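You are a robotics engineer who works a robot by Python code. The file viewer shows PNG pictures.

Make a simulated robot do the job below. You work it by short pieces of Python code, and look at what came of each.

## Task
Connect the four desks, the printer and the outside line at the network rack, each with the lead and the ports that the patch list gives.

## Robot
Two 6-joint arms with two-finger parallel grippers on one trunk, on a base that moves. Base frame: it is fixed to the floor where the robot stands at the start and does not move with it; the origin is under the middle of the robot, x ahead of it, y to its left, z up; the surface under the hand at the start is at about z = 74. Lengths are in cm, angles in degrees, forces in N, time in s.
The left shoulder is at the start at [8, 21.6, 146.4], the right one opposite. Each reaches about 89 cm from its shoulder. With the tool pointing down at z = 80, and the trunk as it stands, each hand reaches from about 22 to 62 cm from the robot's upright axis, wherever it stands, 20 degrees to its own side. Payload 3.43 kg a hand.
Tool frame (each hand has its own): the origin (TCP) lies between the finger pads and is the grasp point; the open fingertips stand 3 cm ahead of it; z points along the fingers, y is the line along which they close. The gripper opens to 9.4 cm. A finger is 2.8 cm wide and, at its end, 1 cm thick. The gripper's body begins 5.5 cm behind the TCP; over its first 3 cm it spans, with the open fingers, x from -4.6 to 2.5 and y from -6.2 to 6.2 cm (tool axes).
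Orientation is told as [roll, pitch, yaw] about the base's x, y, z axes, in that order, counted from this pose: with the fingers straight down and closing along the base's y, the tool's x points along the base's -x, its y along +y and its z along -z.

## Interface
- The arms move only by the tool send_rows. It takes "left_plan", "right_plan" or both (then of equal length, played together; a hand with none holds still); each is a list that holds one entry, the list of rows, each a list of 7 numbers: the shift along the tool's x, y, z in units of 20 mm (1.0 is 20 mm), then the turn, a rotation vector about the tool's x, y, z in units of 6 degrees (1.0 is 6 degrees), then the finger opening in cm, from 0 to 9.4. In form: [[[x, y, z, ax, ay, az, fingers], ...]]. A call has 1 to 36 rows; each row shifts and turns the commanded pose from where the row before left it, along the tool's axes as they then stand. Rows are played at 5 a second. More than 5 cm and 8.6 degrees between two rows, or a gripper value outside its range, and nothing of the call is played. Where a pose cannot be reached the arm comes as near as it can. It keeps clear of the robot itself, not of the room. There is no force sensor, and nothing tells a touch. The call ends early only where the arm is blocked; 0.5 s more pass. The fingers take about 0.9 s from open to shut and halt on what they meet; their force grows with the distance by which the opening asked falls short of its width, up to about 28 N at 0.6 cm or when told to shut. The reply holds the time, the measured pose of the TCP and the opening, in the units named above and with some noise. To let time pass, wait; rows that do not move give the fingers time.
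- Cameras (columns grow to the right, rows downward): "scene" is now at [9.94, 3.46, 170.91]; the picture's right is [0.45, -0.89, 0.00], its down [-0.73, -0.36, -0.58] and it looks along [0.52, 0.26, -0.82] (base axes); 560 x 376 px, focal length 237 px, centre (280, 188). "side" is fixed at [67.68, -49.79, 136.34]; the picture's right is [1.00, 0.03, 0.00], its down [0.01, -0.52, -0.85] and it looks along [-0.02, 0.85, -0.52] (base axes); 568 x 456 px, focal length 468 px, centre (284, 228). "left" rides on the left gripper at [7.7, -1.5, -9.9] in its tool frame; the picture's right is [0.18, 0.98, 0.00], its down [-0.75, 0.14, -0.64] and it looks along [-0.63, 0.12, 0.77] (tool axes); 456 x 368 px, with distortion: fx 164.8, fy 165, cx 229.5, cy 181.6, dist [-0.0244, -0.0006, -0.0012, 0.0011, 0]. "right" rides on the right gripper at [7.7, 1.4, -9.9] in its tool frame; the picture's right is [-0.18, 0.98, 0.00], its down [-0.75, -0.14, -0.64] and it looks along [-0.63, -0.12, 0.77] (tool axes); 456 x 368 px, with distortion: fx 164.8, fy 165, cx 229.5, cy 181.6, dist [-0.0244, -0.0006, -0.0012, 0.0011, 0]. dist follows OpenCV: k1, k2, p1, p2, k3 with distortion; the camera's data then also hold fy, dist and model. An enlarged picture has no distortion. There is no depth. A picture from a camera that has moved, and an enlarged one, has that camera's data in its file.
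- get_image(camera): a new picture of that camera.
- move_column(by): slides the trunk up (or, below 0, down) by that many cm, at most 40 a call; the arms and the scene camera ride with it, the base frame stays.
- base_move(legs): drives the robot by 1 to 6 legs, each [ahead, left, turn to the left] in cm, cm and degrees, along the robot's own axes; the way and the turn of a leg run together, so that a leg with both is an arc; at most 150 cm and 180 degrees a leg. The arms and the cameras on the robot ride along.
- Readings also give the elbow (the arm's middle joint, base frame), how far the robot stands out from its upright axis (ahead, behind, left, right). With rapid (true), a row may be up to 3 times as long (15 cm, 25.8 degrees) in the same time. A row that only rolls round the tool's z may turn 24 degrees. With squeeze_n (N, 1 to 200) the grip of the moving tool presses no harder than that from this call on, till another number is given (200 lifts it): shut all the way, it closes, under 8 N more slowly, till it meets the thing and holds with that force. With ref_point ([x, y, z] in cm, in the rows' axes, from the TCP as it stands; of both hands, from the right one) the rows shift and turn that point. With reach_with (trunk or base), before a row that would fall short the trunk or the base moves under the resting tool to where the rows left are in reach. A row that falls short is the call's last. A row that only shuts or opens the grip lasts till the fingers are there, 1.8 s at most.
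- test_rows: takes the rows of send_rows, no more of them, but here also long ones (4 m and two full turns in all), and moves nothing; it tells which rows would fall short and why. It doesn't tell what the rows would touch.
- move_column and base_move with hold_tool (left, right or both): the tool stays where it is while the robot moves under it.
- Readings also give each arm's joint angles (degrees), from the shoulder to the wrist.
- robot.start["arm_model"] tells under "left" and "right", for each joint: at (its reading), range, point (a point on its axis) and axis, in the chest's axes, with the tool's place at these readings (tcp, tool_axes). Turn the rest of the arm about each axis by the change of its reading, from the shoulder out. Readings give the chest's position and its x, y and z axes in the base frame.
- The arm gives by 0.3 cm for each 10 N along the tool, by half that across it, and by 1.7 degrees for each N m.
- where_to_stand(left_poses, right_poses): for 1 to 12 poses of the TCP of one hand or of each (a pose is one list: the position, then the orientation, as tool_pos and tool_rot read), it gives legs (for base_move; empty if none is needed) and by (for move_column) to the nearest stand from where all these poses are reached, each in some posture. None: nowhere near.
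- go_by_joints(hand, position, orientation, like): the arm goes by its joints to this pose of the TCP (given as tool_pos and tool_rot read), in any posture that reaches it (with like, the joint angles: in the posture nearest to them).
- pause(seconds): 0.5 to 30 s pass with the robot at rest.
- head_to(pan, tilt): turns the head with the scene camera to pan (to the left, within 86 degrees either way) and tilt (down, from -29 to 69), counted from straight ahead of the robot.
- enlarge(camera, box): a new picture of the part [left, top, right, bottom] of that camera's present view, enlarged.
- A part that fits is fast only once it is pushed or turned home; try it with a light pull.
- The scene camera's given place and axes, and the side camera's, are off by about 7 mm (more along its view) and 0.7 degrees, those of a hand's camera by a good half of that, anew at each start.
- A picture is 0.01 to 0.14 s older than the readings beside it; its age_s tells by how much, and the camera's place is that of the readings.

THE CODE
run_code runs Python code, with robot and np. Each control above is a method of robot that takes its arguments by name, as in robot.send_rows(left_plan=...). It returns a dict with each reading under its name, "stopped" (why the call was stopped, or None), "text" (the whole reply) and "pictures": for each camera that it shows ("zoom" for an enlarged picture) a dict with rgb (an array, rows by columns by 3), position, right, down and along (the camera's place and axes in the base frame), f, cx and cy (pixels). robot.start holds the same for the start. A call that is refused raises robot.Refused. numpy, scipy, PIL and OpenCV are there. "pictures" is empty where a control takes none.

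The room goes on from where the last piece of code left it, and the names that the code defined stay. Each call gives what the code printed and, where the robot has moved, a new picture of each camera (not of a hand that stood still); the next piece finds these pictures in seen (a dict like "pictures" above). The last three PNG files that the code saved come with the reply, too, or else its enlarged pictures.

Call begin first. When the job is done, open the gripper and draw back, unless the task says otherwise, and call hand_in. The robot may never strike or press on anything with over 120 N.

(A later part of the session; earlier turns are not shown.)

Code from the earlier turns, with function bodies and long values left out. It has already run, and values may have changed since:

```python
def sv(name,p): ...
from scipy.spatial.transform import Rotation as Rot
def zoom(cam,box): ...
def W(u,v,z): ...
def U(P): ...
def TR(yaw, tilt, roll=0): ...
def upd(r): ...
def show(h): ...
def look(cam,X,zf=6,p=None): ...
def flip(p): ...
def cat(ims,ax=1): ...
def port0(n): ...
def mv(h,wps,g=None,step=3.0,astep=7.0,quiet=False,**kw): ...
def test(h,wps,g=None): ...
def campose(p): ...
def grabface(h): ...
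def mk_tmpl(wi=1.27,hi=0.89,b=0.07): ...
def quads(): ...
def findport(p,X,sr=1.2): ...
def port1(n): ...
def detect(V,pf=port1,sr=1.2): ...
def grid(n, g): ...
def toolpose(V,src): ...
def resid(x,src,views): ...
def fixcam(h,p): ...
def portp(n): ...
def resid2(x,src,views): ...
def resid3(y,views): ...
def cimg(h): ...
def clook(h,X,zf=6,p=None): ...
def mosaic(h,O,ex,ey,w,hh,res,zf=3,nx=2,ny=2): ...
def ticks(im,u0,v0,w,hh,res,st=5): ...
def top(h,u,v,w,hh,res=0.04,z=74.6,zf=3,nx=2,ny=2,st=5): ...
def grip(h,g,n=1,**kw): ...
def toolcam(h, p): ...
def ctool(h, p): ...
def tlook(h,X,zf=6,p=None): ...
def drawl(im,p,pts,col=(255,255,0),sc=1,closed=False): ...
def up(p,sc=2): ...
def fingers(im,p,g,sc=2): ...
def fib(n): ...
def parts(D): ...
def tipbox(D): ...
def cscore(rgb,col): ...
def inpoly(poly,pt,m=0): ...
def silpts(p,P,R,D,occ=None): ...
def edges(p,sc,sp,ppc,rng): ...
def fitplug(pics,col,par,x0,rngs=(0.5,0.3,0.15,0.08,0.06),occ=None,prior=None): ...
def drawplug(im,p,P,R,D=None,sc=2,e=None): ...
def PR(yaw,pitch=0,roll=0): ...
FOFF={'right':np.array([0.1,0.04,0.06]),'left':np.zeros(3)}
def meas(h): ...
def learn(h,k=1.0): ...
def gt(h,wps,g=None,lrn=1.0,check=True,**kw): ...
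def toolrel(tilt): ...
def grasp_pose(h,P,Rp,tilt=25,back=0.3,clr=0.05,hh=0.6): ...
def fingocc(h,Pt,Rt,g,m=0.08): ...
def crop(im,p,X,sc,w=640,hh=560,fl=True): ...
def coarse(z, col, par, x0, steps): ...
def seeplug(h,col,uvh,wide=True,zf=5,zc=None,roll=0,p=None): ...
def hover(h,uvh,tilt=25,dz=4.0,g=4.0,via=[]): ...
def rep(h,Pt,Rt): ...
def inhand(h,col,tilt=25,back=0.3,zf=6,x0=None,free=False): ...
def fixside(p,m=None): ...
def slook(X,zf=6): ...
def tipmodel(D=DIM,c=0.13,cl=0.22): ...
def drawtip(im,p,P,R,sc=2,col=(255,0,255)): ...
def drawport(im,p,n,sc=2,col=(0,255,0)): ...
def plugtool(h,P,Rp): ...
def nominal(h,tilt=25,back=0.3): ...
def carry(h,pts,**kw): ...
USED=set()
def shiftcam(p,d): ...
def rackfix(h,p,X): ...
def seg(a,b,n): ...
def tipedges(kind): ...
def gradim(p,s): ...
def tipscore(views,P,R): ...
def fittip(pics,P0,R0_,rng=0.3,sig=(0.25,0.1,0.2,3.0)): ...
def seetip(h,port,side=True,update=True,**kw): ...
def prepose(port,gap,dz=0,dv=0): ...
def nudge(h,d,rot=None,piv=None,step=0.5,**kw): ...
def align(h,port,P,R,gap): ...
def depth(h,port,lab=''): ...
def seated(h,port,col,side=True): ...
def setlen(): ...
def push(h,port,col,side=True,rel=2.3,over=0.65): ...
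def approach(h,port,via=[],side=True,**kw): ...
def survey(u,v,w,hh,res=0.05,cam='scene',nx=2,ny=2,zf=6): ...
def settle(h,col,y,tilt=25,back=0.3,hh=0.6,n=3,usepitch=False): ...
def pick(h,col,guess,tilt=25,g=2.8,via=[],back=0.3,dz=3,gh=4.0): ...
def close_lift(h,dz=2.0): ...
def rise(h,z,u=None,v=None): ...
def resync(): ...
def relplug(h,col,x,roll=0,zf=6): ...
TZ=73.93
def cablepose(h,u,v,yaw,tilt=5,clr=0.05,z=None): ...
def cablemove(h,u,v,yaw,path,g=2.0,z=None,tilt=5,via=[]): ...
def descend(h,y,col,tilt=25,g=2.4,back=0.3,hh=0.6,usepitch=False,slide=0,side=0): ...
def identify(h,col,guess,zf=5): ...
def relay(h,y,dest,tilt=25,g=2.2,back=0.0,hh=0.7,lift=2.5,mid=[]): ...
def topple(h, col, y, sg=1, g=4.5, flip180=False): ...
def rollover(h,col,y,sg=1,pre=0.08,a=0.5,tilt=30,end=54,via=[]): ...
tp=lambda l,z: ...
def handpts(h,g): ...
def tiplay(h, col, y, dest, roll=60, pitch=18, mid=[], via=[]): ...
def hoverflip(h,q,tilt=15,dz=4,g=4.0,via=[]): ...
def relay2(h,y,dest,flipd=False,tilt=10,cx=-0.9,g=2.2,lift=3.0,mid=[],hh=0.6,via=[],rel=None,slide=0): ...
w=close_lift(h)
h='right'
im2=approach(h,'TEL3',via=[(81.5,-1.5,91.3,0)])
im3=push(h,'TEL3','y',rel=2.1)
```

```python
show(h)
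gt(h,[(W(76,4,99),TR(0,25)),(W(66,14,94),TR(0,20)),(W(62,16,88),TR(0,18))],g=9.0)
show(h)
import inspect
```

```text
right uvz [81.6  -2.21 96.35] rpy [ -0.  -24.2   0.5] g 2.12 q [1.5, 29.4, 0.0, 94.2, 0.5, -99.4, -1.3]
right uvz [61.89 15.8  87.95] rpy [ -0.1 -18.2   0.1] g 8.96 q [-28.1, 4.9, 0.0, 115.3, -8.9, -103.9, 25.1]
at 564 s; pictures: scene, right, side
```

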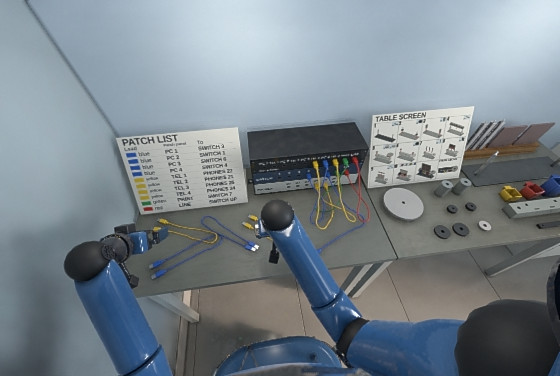

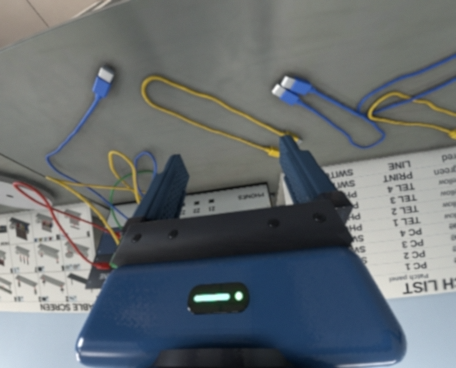

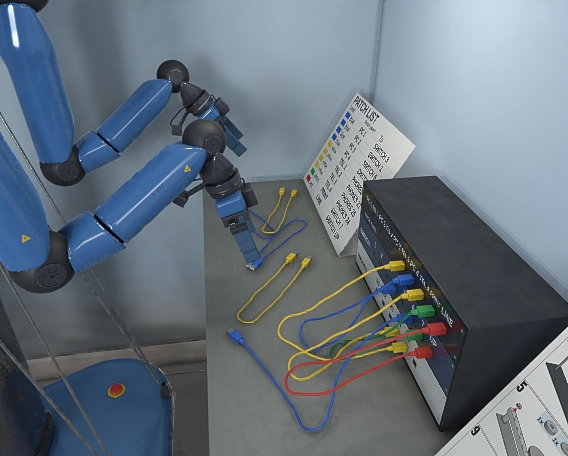

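```python
gt(h,[(W(66,22,92),TR(0,15))],g=9.0)
im,zs=top(h,70,22,64,36,res=0.05,nx=3,ny=2)
sv('a.png',im)
```

```text
at 565 s; pictures: scene, right, side, a.png
```

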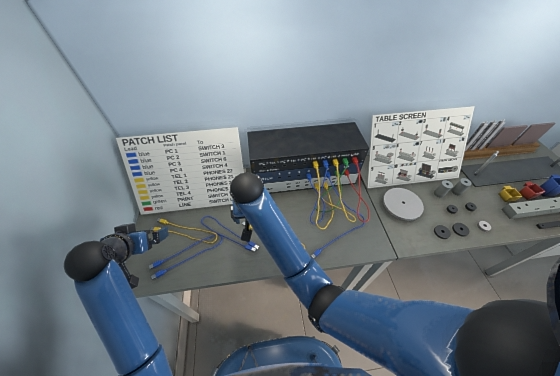

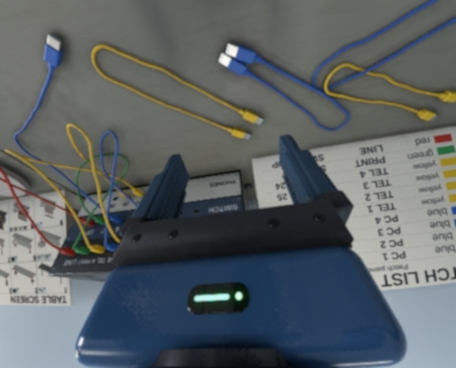

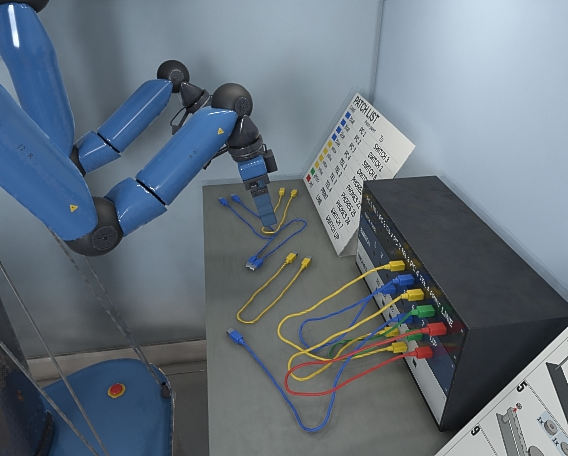

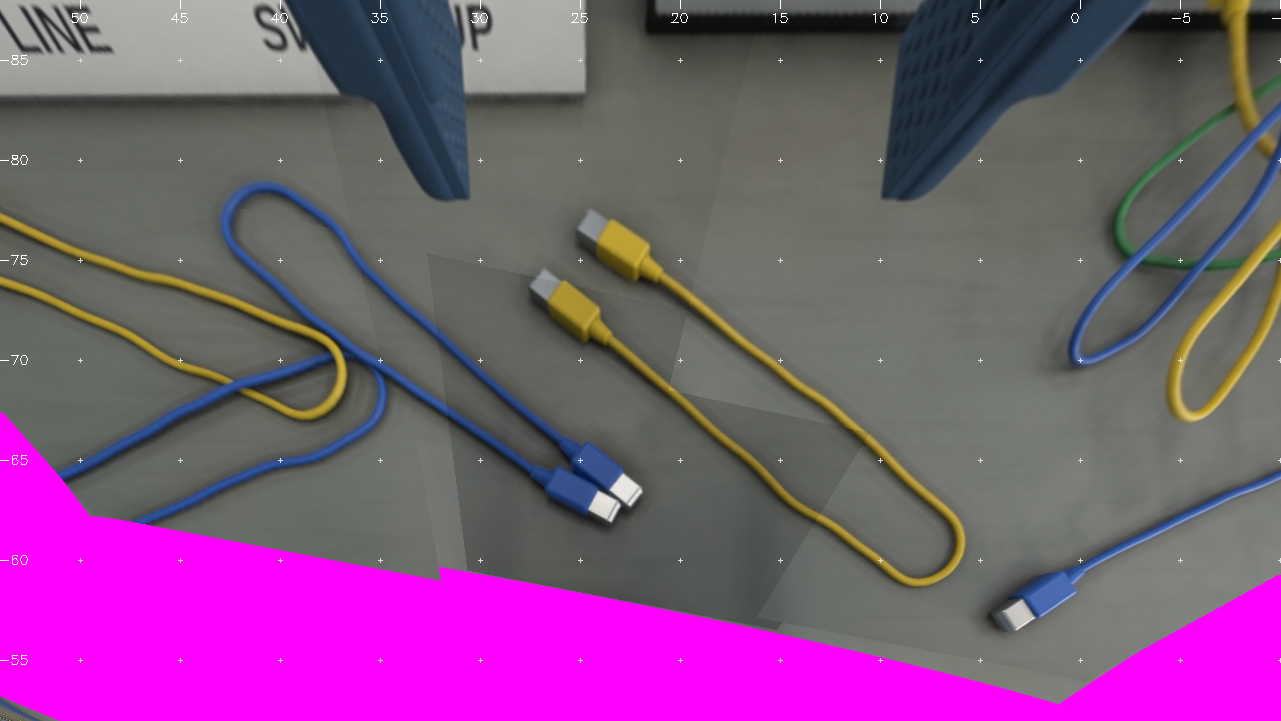

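```python
y,im,ok=pick(h,'y',np.array([76.3,23.8,55.]),g=2.4,back=0.35)
print(y,ok); sv('a.png',im)
```

```text
plug [76.   23.6  56.03] 0.007 [(90, 90)] | free [76.15 23.78 56.51 74.37  1.82 -0.01] 0.004
  plug [76.13 23.8  56.8  74.46  1.09  0.35] 0.002 [(81, 81)] err [-0.01  0.07 -0.04] yaw 0.2
[76.13 23.8  56.8  74.46  1.09  0.35] True
at 570 s; pictures: scene, right, side, a.png
```

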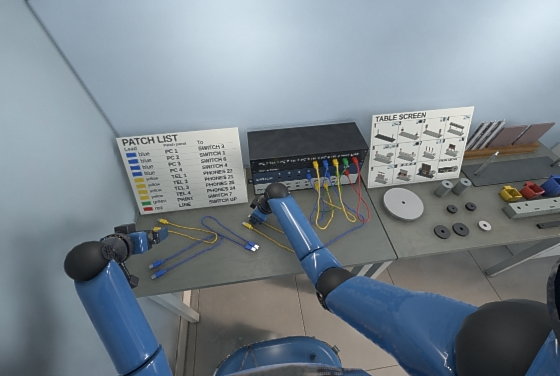

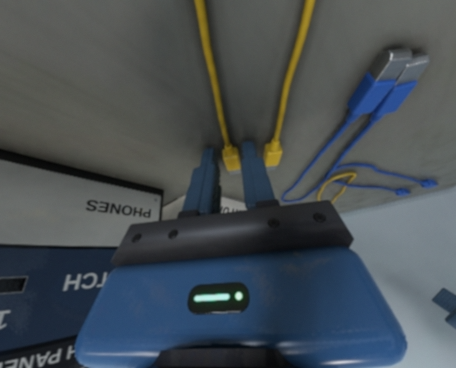

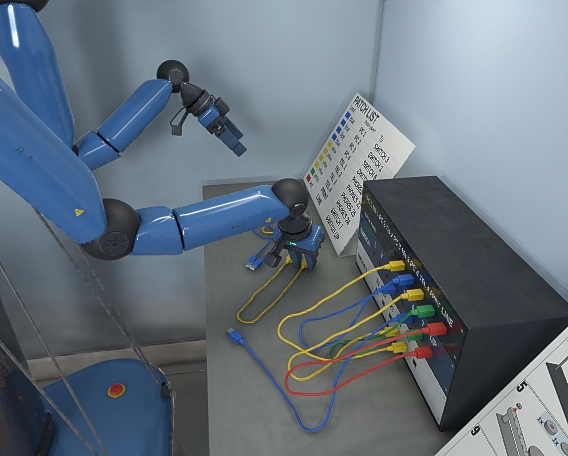

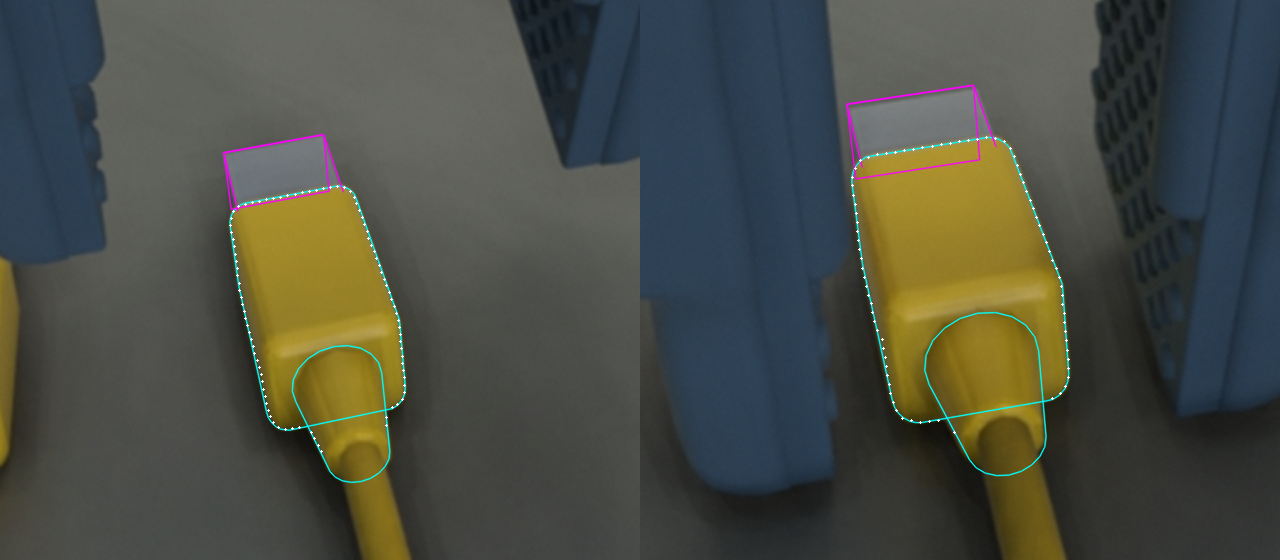

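```python
w=close_lift(h)
if 1.2<w<1.4:
    im2=approach(h,'P22',via=[(79.5,19,76.8,38),(82,13,77.2,20),(83,7,77.4,5)])
    sv('a.png',im2)
```

```text
grip 1.3
 ports 1 0.05 camfix [ 0.01 -0.09 -0.  ] | fit [-0.15  0.01  0.    0.12] 50.3 | tip-port [-0.68  0.07  0.  ] yaw,pitch,roll [-0.17 -0.01 -0.15]
 ports 1 0.06 camfix [ 0.04 -0.04  0.07] | fit [-0.11  0.01 -0.01 -0.07] 51.7 | tip-port [-0.73  0.    0.09] yaw,pitch,roll [-0.17 -0.1  -0.12]
 ports 1 0.05 camfix [ 0.01 -0.08  0.  ] | fit [-0.1   0.01 -0.02 -0.01] 55.3 | tip-port [-0.33  0.07 -0.06] yaw,pitch,roll [ 0.35 -0.04  0.34]
 ports 1 0.04 camfix [ 0.02 -0.04  0.03] | fit [-0.   -0.01 -0.07  0.11] 52.7 | tip-port [-0.34 -0.08  0.06] yaw,pitch,roll [-0.24  0.01 -0.04]
at 577 s; pictures: scene, right, side, a.png
```

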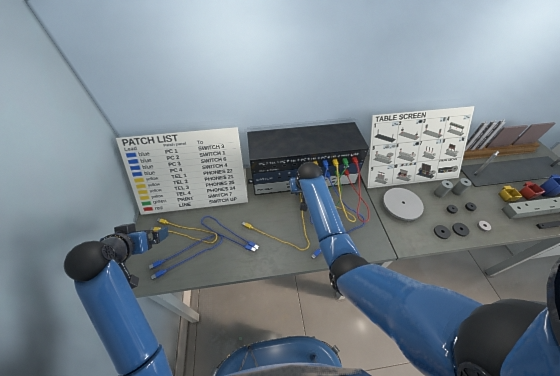

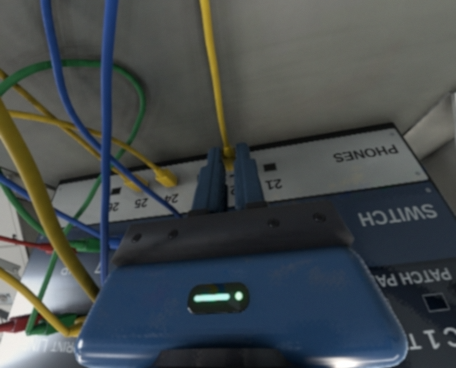

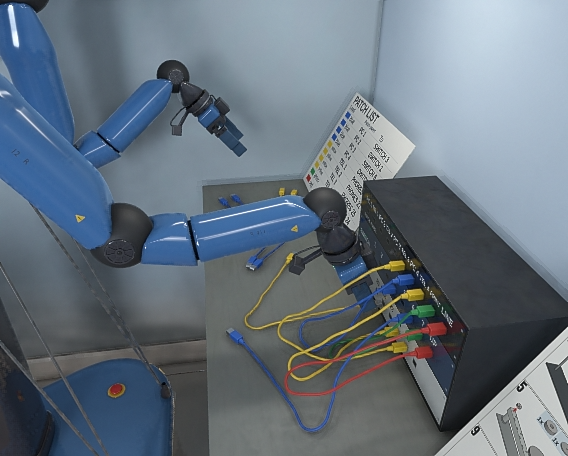

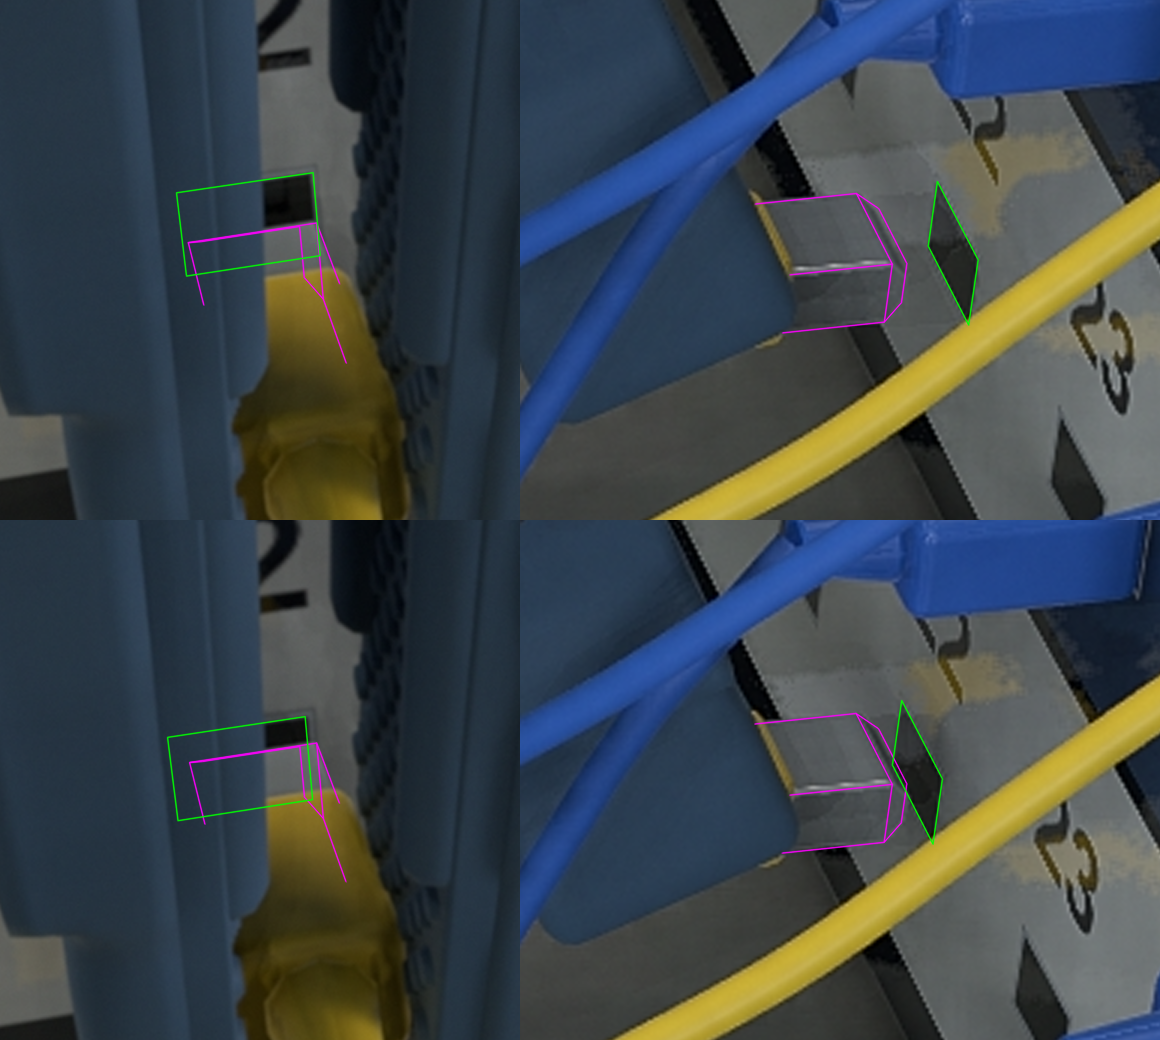

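```python
im3=push(h,'P22','y',rel=2.1)
sv('a.png',im3)
```

```text
start shoulder-port [-1.69 -0.07  0.06] [-0.24  0.01 -0.04] n 1 grip 1.3
  cmd -0.85 shoulder-port [-0.88 -0.05 -0.03] [-0.01 -0.1  -0.14] n 1 grip 1.3
  cmd 0.65 shoulder-port [ 0.06 -0.04 -0.03] [ 0.13 -0.4  -0.21] n 1 grip 1.3
  pull -0.27 shoulder-port [ 0.04 -0.04 -0.02] [-0.07  0.35 -0.21] n 1 grip 1.3
 seated P22 [ 0.02 -0.02  0.01 -0.81] 0.003 [(86, 86), (98, 102)]
at 585 s; pictures: scene, right, side, a.png
```

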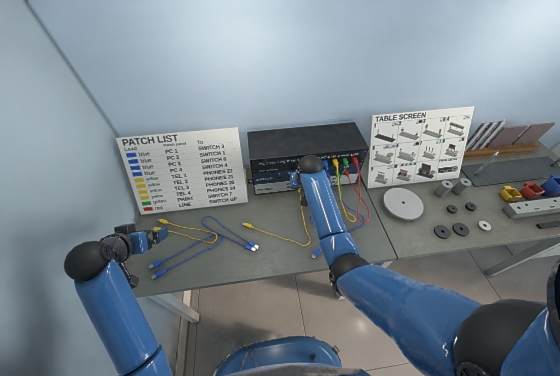

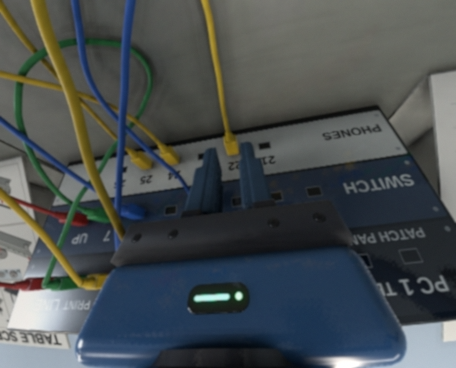

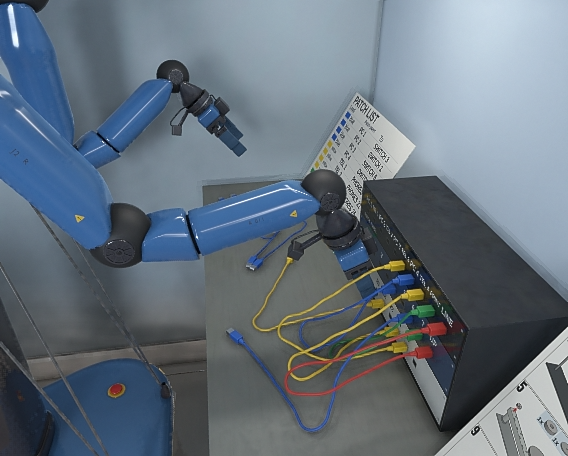

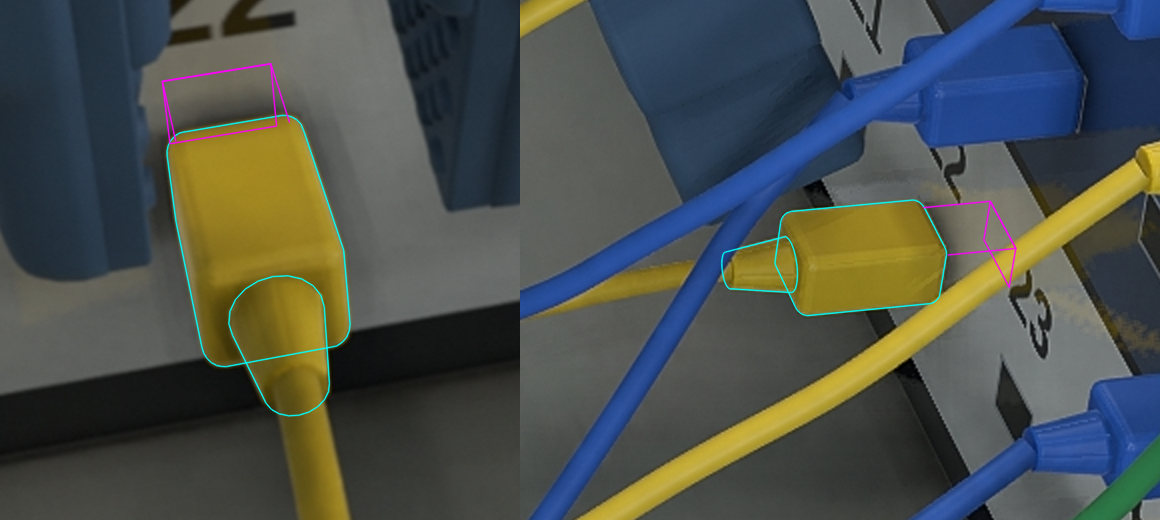

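```python
show(h)
gt(h,[(W(79,7,86),TR(0,25)),(W(72,14,91),TR(0,20))])
gt(h,[(W(64,24,92),TR(0,15))],g=9.0)
im,zs=top(h,69,30,72,34,res=0.055,nx=3,ny=2)
sv('a.png',im)
```

```text
right uvz [82.22  3.52 83.56] rpy [ -0.2 -24.    0.2] g 2.11 q [-5.1, 24.7, 0.0, 77.6, -2.4, -78.5, 5.4]
at 588 s; pictures: scene, right, side, a.png
```

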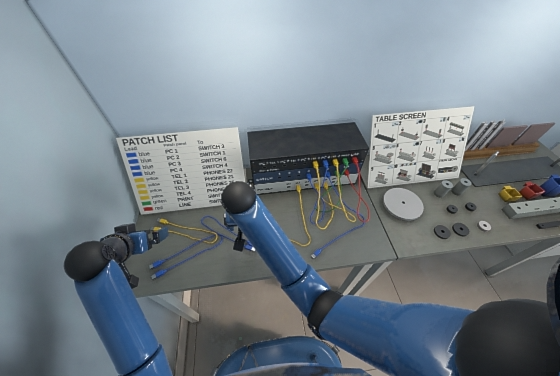

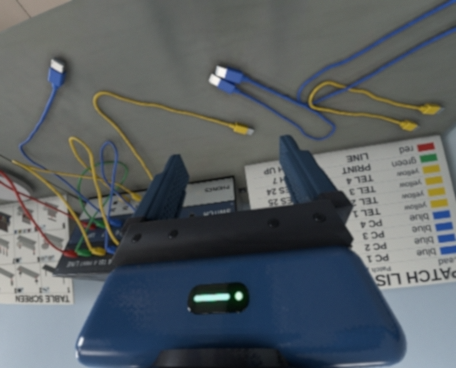

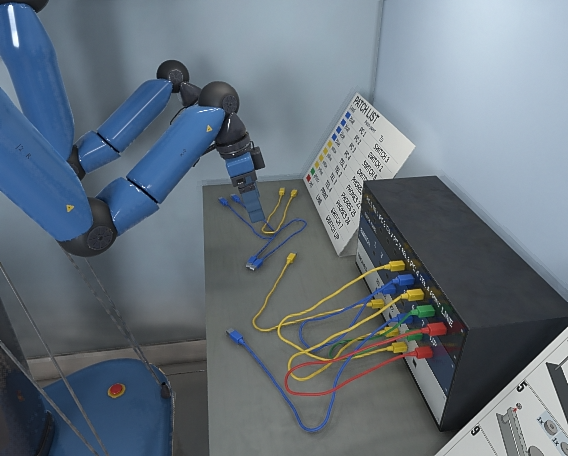

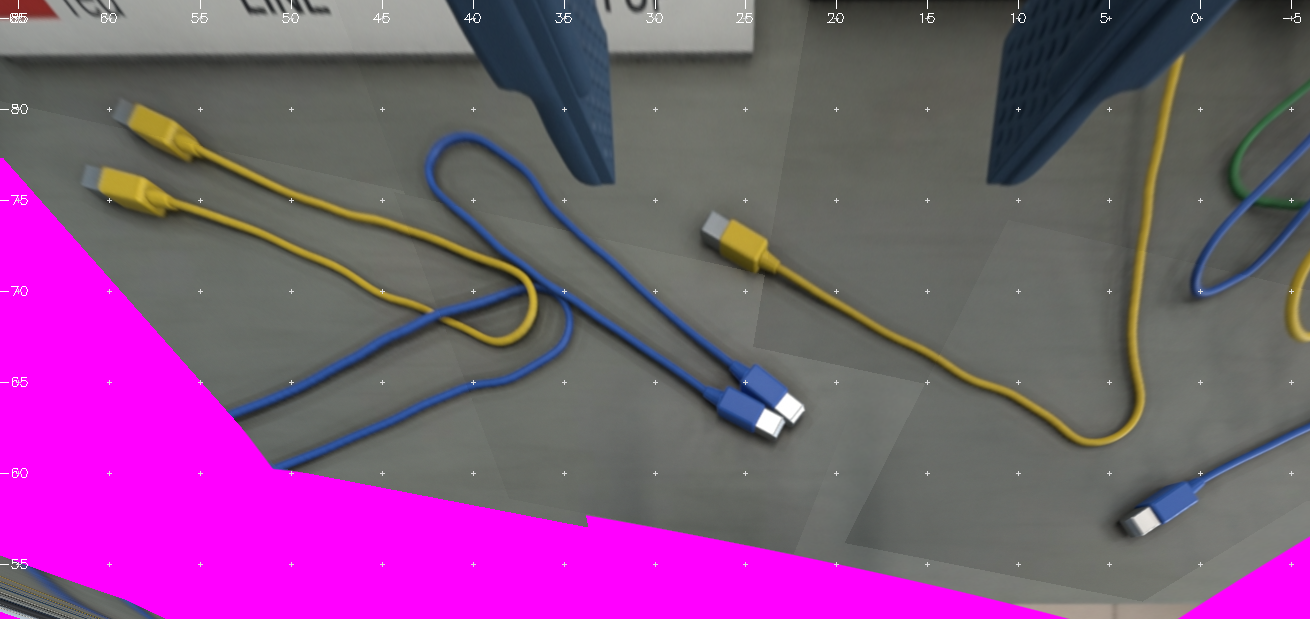

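```python
import time; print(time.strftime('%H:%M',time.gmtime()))
a=look('right',W(69.5,37.5,74.4),5)['rgb']; b=look('right',W(64,24.5,74.5),6)['rgb']
c=slook(W(69.5,37.5,74.4),10)['rgb']
sv('a.png',cat([flip(a),flip(b)])); sv('b.png',c)
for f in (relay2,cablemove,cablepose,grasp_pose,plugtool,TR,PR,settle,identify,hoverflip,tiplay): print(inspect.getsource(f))
print([ (j['range']) for j in robot.start['arm_model']['right']['joints']] if 'joints' in robot.start['arm_model']['right'] else robot.start['arm_model']['right'])
```

```text
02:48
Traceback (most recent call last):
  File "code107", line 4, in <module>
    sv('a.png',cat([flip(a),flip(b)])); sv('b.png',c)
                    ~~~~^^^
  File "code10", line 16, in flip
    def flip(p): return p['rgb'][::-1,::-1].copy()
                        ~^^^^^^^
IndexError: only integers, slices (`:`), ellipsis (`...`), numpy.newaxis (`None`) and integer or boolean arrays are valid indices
at 588 s; pictures: 1734_zoom.png, 1736_zoom.png, 1737_zoom.png
```

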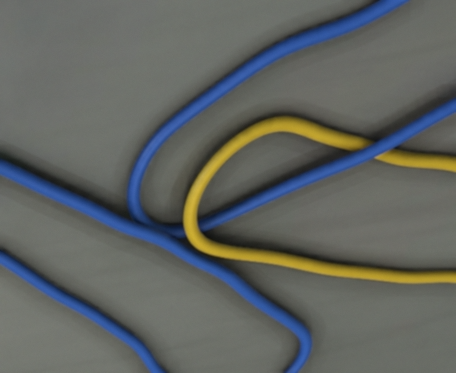

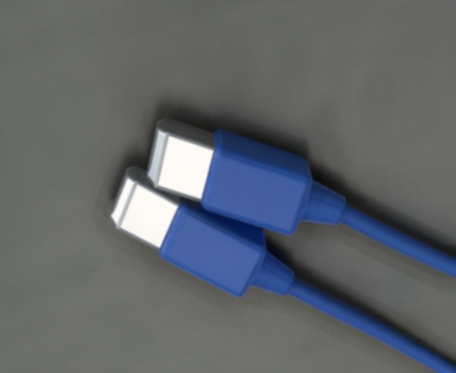

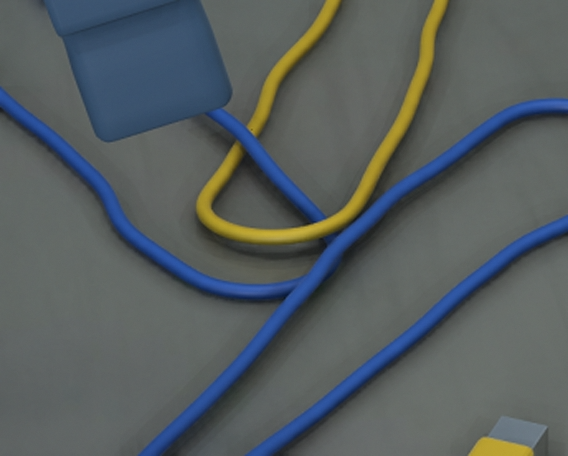

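```python
def lean(u,v,a):
    # lean the fingers away from the right shoulder by a degrees
    d=np.array([u-23.5,v+1.4]); an=np.degrees(np.arctan2(d[1],d[0]))
    return Rot.from_rotvec(-np.radians(a)*(PR(an)@[0,1,0])).as_matrix()
def vp(u,v,yaw,dz,a=0,tilt=0):
    R=lean(u,v,a)@TR(yaw,tilt); c=W(u,v,TZ+0.15+dz)
    return c-R@(np.array([0,0,3.0])+FOFF[h]),R
w=[vp(64,24.5,-40,11,15),vp(64.1,24.7,-85,8,8),vp(64.1,24.7,-124,3,0)]
t=test(h,w+[vp(64.1,24.7,-124,0,0)],5.2); print(t['text'][:600])
if 'every row is in reach' in t['text']:
    gt(h,w,g=5.2); show(h)
    z=clook(h,W(64.1,24.7,74.5),3.5); sv('a.png',flip(z))
```

```text
every row is in reach
right uvz [63.93 24.55 80.13] rpy [   0.2    0.1 -124. ] g 5.24 q [-32.4, 20.0, 0.0, 82.1, -0.1, -101.9, 156.9]
at 592 s; pictures: scene, right, side, a.png
```

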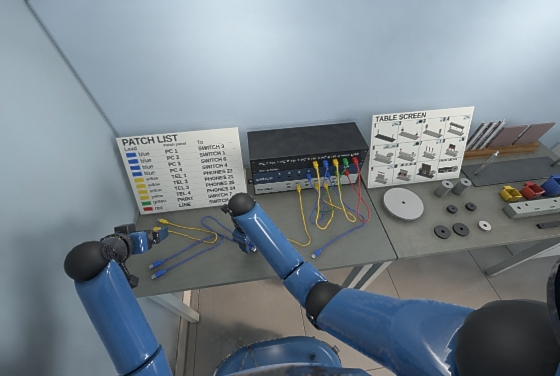

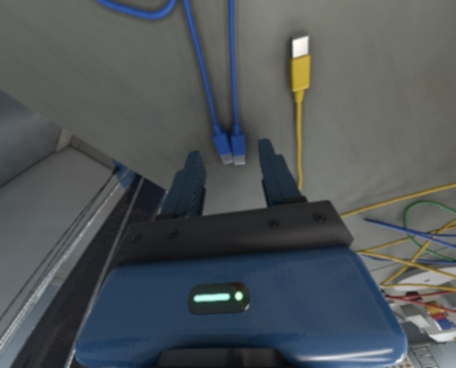

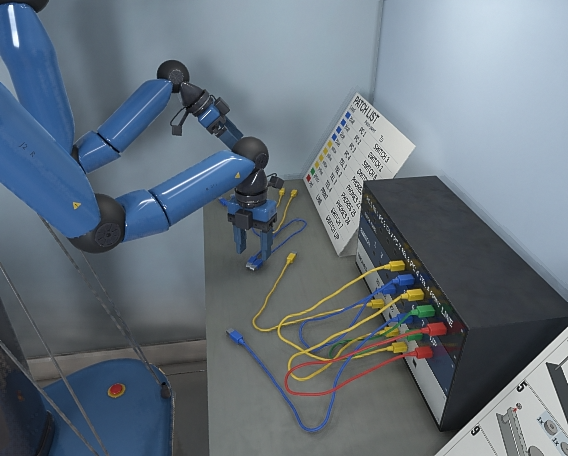

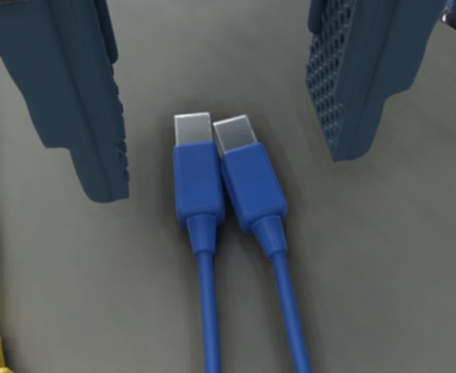

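```python
im,zs=top(h,65,25.5,10,10,res=0.0125,z=75.1,zf=3.5,nx=1,ny=1,st=1)
y1,i1=identify(h,'b',np.array([63.9,23.3,-130.]))
y2,i2=identify(h,'b',np.array([62.9,24.4,-118.]))
sv('a.png',im); sv('b.png',cat([i1,i2],0))
```

```text
roll 0 [  64.03   23.15 -128.22   74.64   -0.11   -0.67] 0.004 [(101, 105)]
  roll 90 [  64.8    24.13 -127.96   76.04  -34.3    90.18] 0.008 [(75, 79)]
  roll 0 [  63.13   24.31 -117.62   74.69    0.5    -0.22] 0.004 [(107, 107)]
  roll 90 [  63.12   24.27 -115.81   74.72    9.09  104.26] 0.005 [(102, 107)]
at 592 s; pictures: a.png, b.png
```

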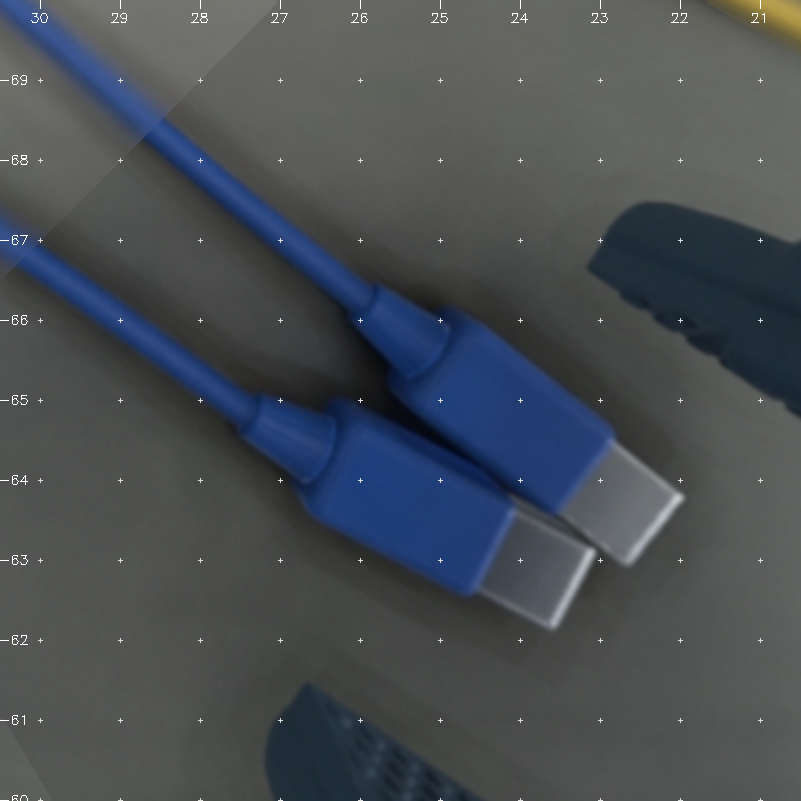

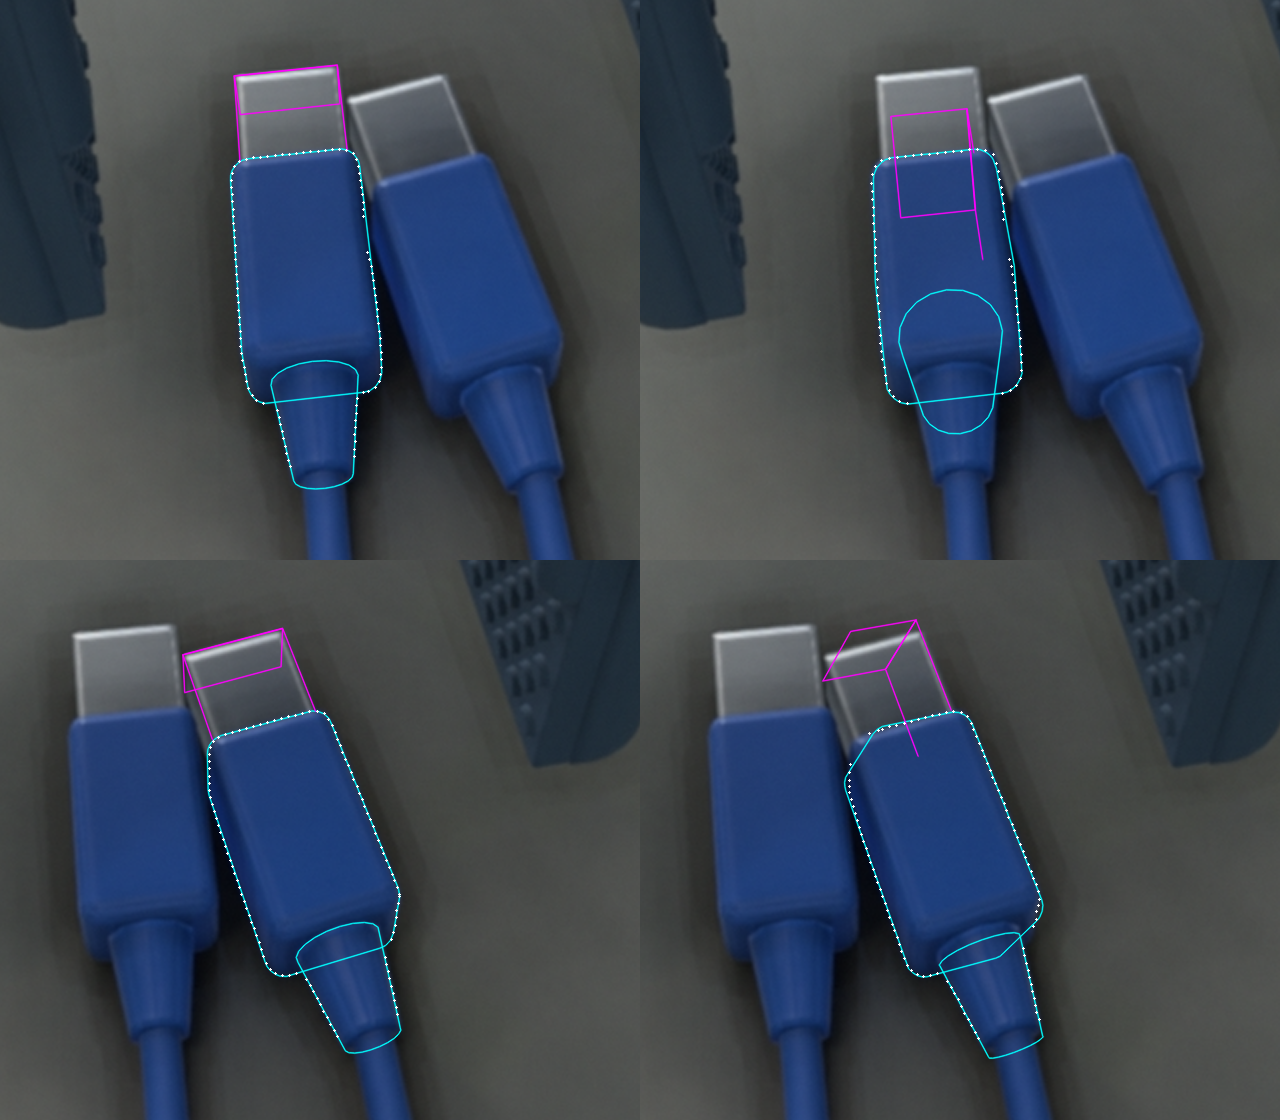

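```python
gt(h,[vp(64.25,24.75,-123,1.5)],lrn=0.6); gt(h,[vp(64.25,24.75,-123,0.08)],step=0.7,lrn=0)
a=flip(clook(h,W(64.2,24.7,74.5),4))
w=grip(h,2.4); print(w)
b=flip(clook(h,W(64.2,24.7,74.5),4))
if 2.55<w<2.9:
    gt(h,[vp(64.5,25.2,-123,5,3)],step=1.0,lrn=0)
c=flip(clook(h,W(64.5,25.2,79.5),4))
sv('a.png',cat([a,b,c]))
```

```text
2.73
at 596 s; pictures: scene, right, side, a.png
```

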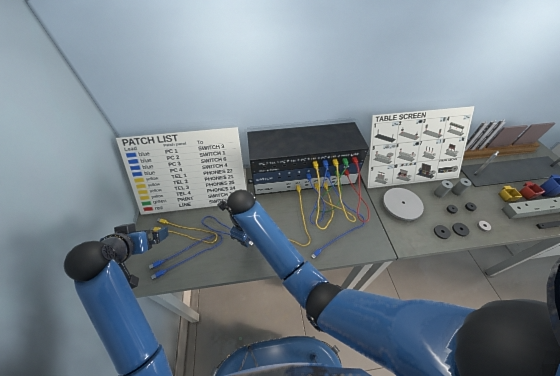

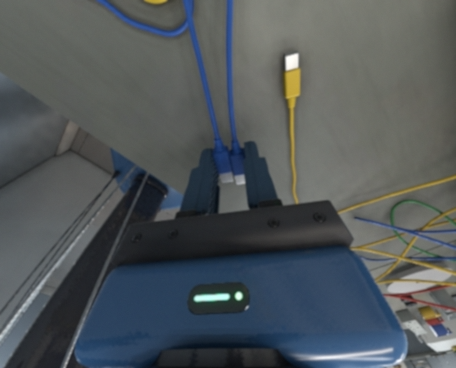

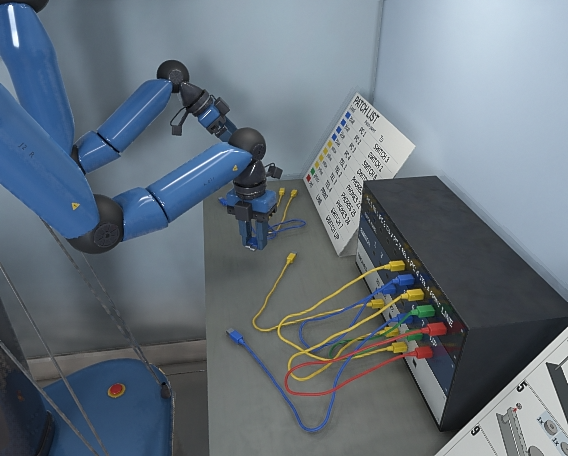

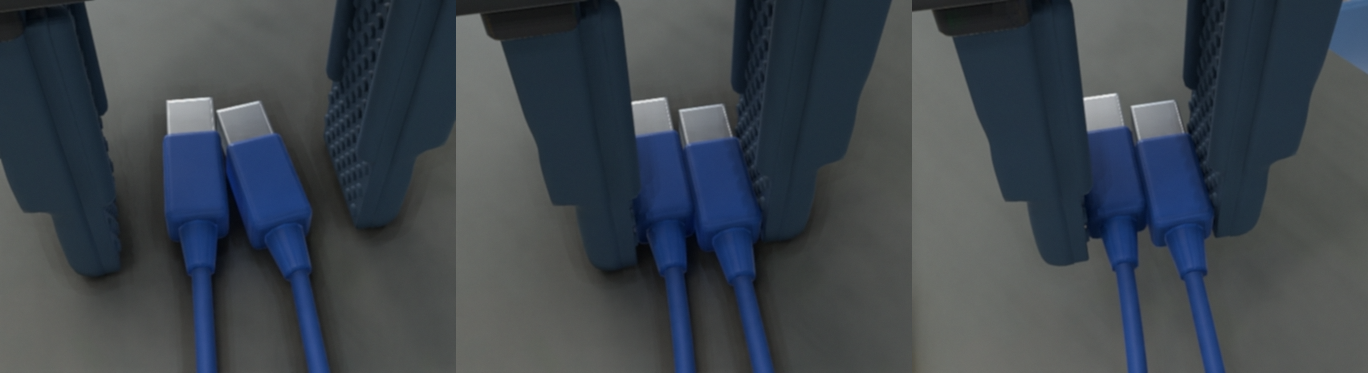

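```python
gt(h,[vp(64.5,25,-123,10,10),vp(63.5,23,-123,17,20)],step=1.0,lrn=0); show(h)
sv('a.png',slook(W(68,30,82),3)['rgb'])
```

```text
right uvz [62.64 22.41 93.8 ] rpy [   9.1   17.9 -121.4] g 2.73 q [-31.2, 12.6, 0.0, 116.6, -0.2, -109.2, 154.5]
at 599 s; pictures: scene, right, side, a.png
```

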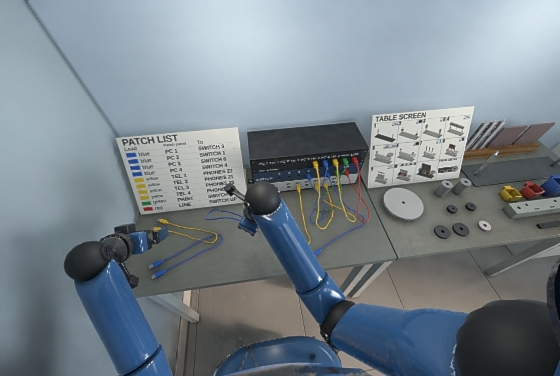

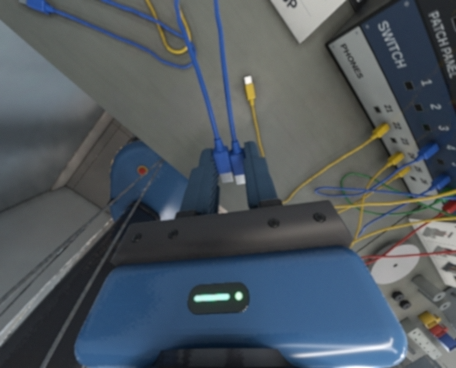

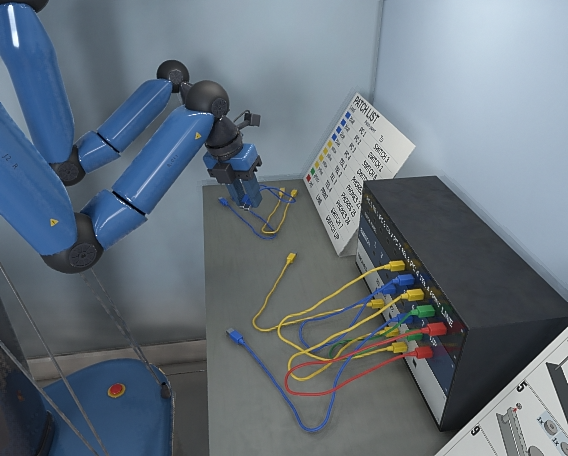

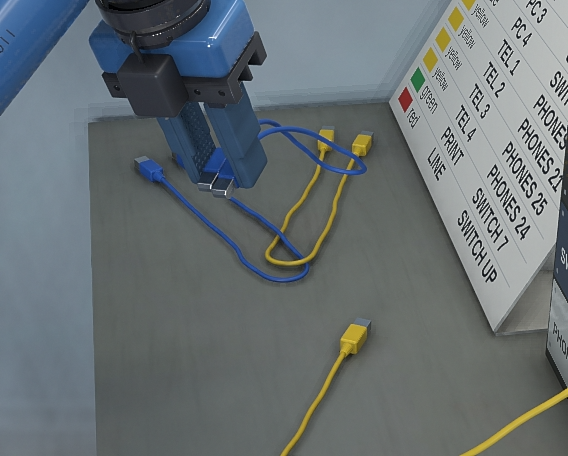

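```python
w=[vp(65,22,yy,18,21) for yy in (-110,-70,-30,10,45,66)]
gt(h,w,astep=8,lrn=0)
s1=slook(W(62,15,80),2.5)['rgb']
gt(h,[vp(65,24,66,11,10),vp(65,25.5,66,5,0),vp(65,26.5,66,1.5,0)],step=1.2,lrn=0.6); show(h)
s2=slook(W(62,15,76),2.5)['rgb']
sv('a.png',cat([s1,s2]))
```

```text
right uvz [64.93 26.52 78.44] rpy [-0.4 -0.3 66. ] g 2.73 q [-33.6, 23.0, 0.0, 74.5, -0.1, -97.1, -31.9]
at 608 s; pictures: scene, right, side, a.png
```

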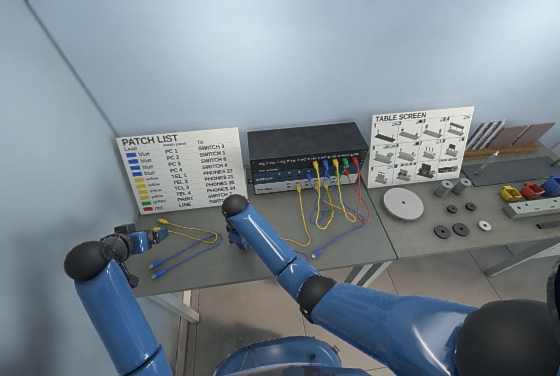

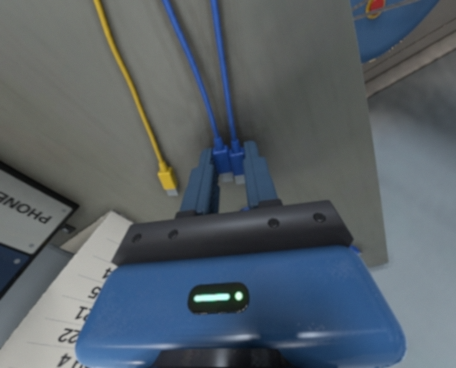

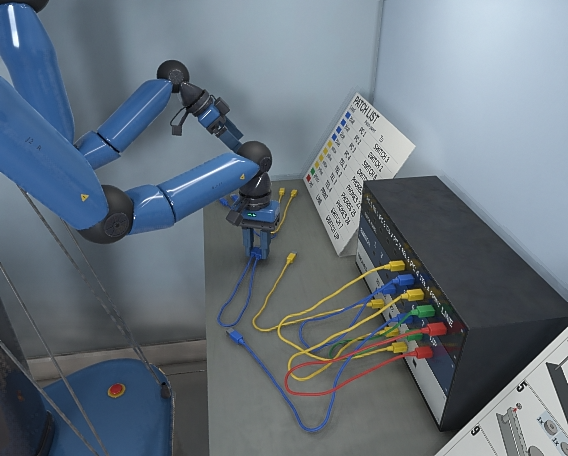

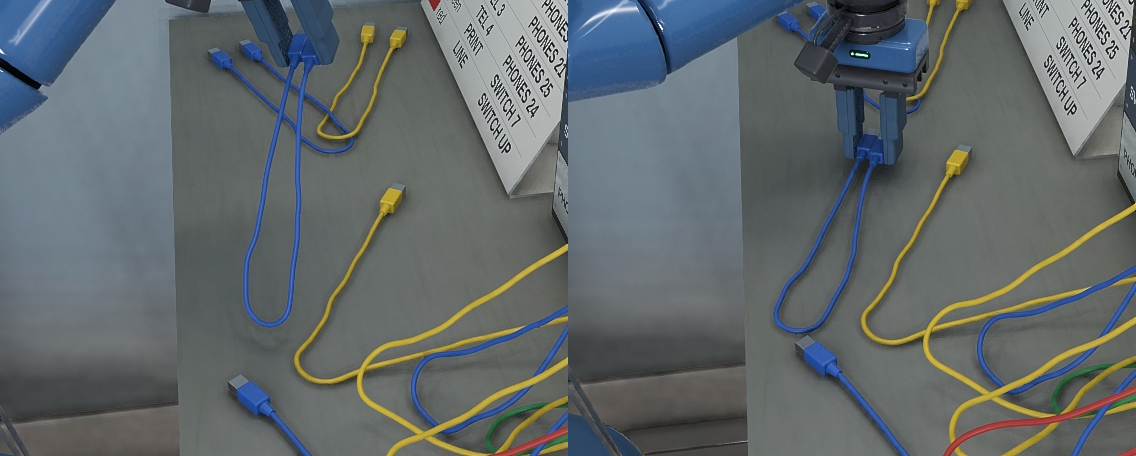

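```python
gt(h,[vp(65.7,28.0,66,1.0),vp(65.7,28.0,66,0.1)],step=0.8,lrn=0)
upd(robot.pause(seconds=1.0)); grip(h,4.2)
gt(h,[vp(65.7,28.0,66,3.0)],step=1.0,lrn=0)
gt(h,[vp(64,24,66,4.0,0,10)],g=7)
im,zs=top(h,63.5,23,20,16,res=0.02,z=74.3,zf=2.5,nx=1,ny=2,st=1)
sv('a.png',im)
```

```text
at 614 s; pictures: scene, right, side, a.png
```

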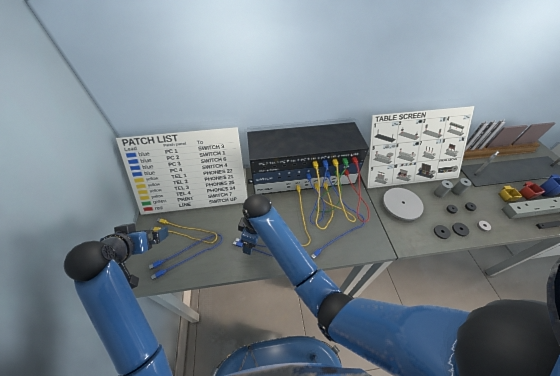

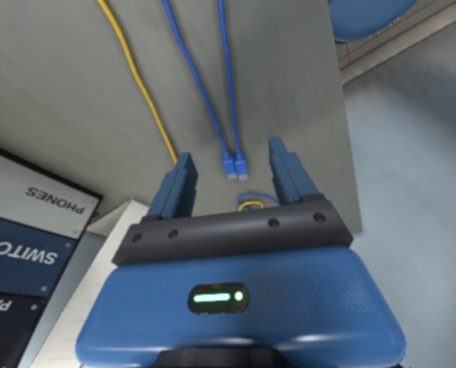

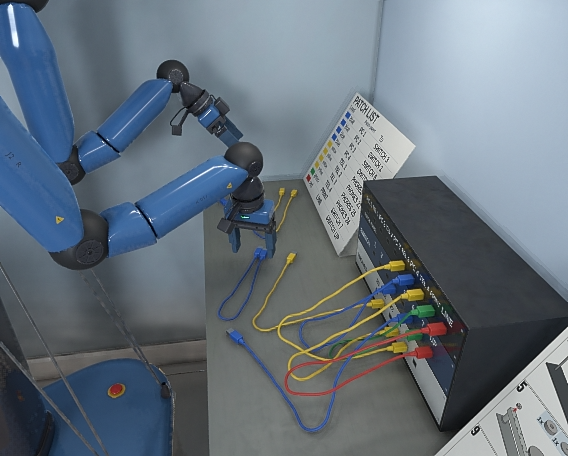

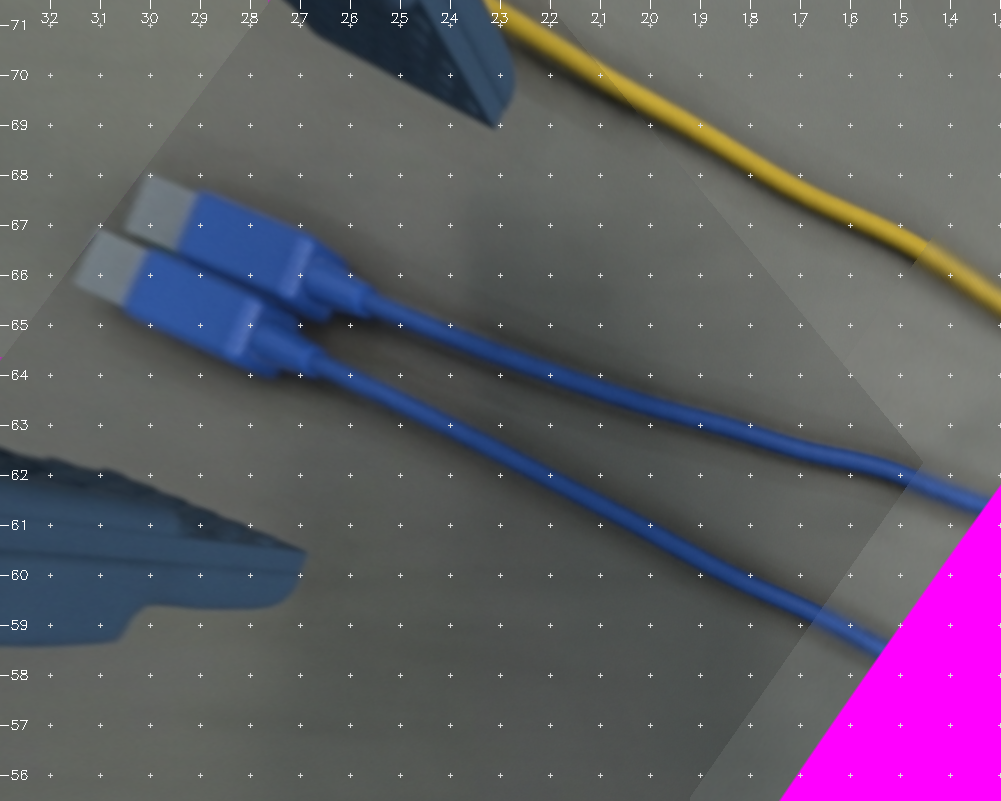

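```python
im=cablemove(h,61.6,21.55,63,[(-0.3,-0.5,0.8,0),(-2.7,0.7,0.8,11),(-2.7,0.7,0.05,11)],g=1.3,tilt=5)
gt(h,[vp(63,24,66,4.0,0,10)],g=7)
im2,zs=top(h,63.5,25,20,16,res=0.025,z=74.5,zf=2.5,nx=1,ny=2,st=1)
sv('a.png',im); sv('b.png',im2)
```

```text
pinch 0.35
at 621 s; pictures: scene, right, side, a.png, b.png
```

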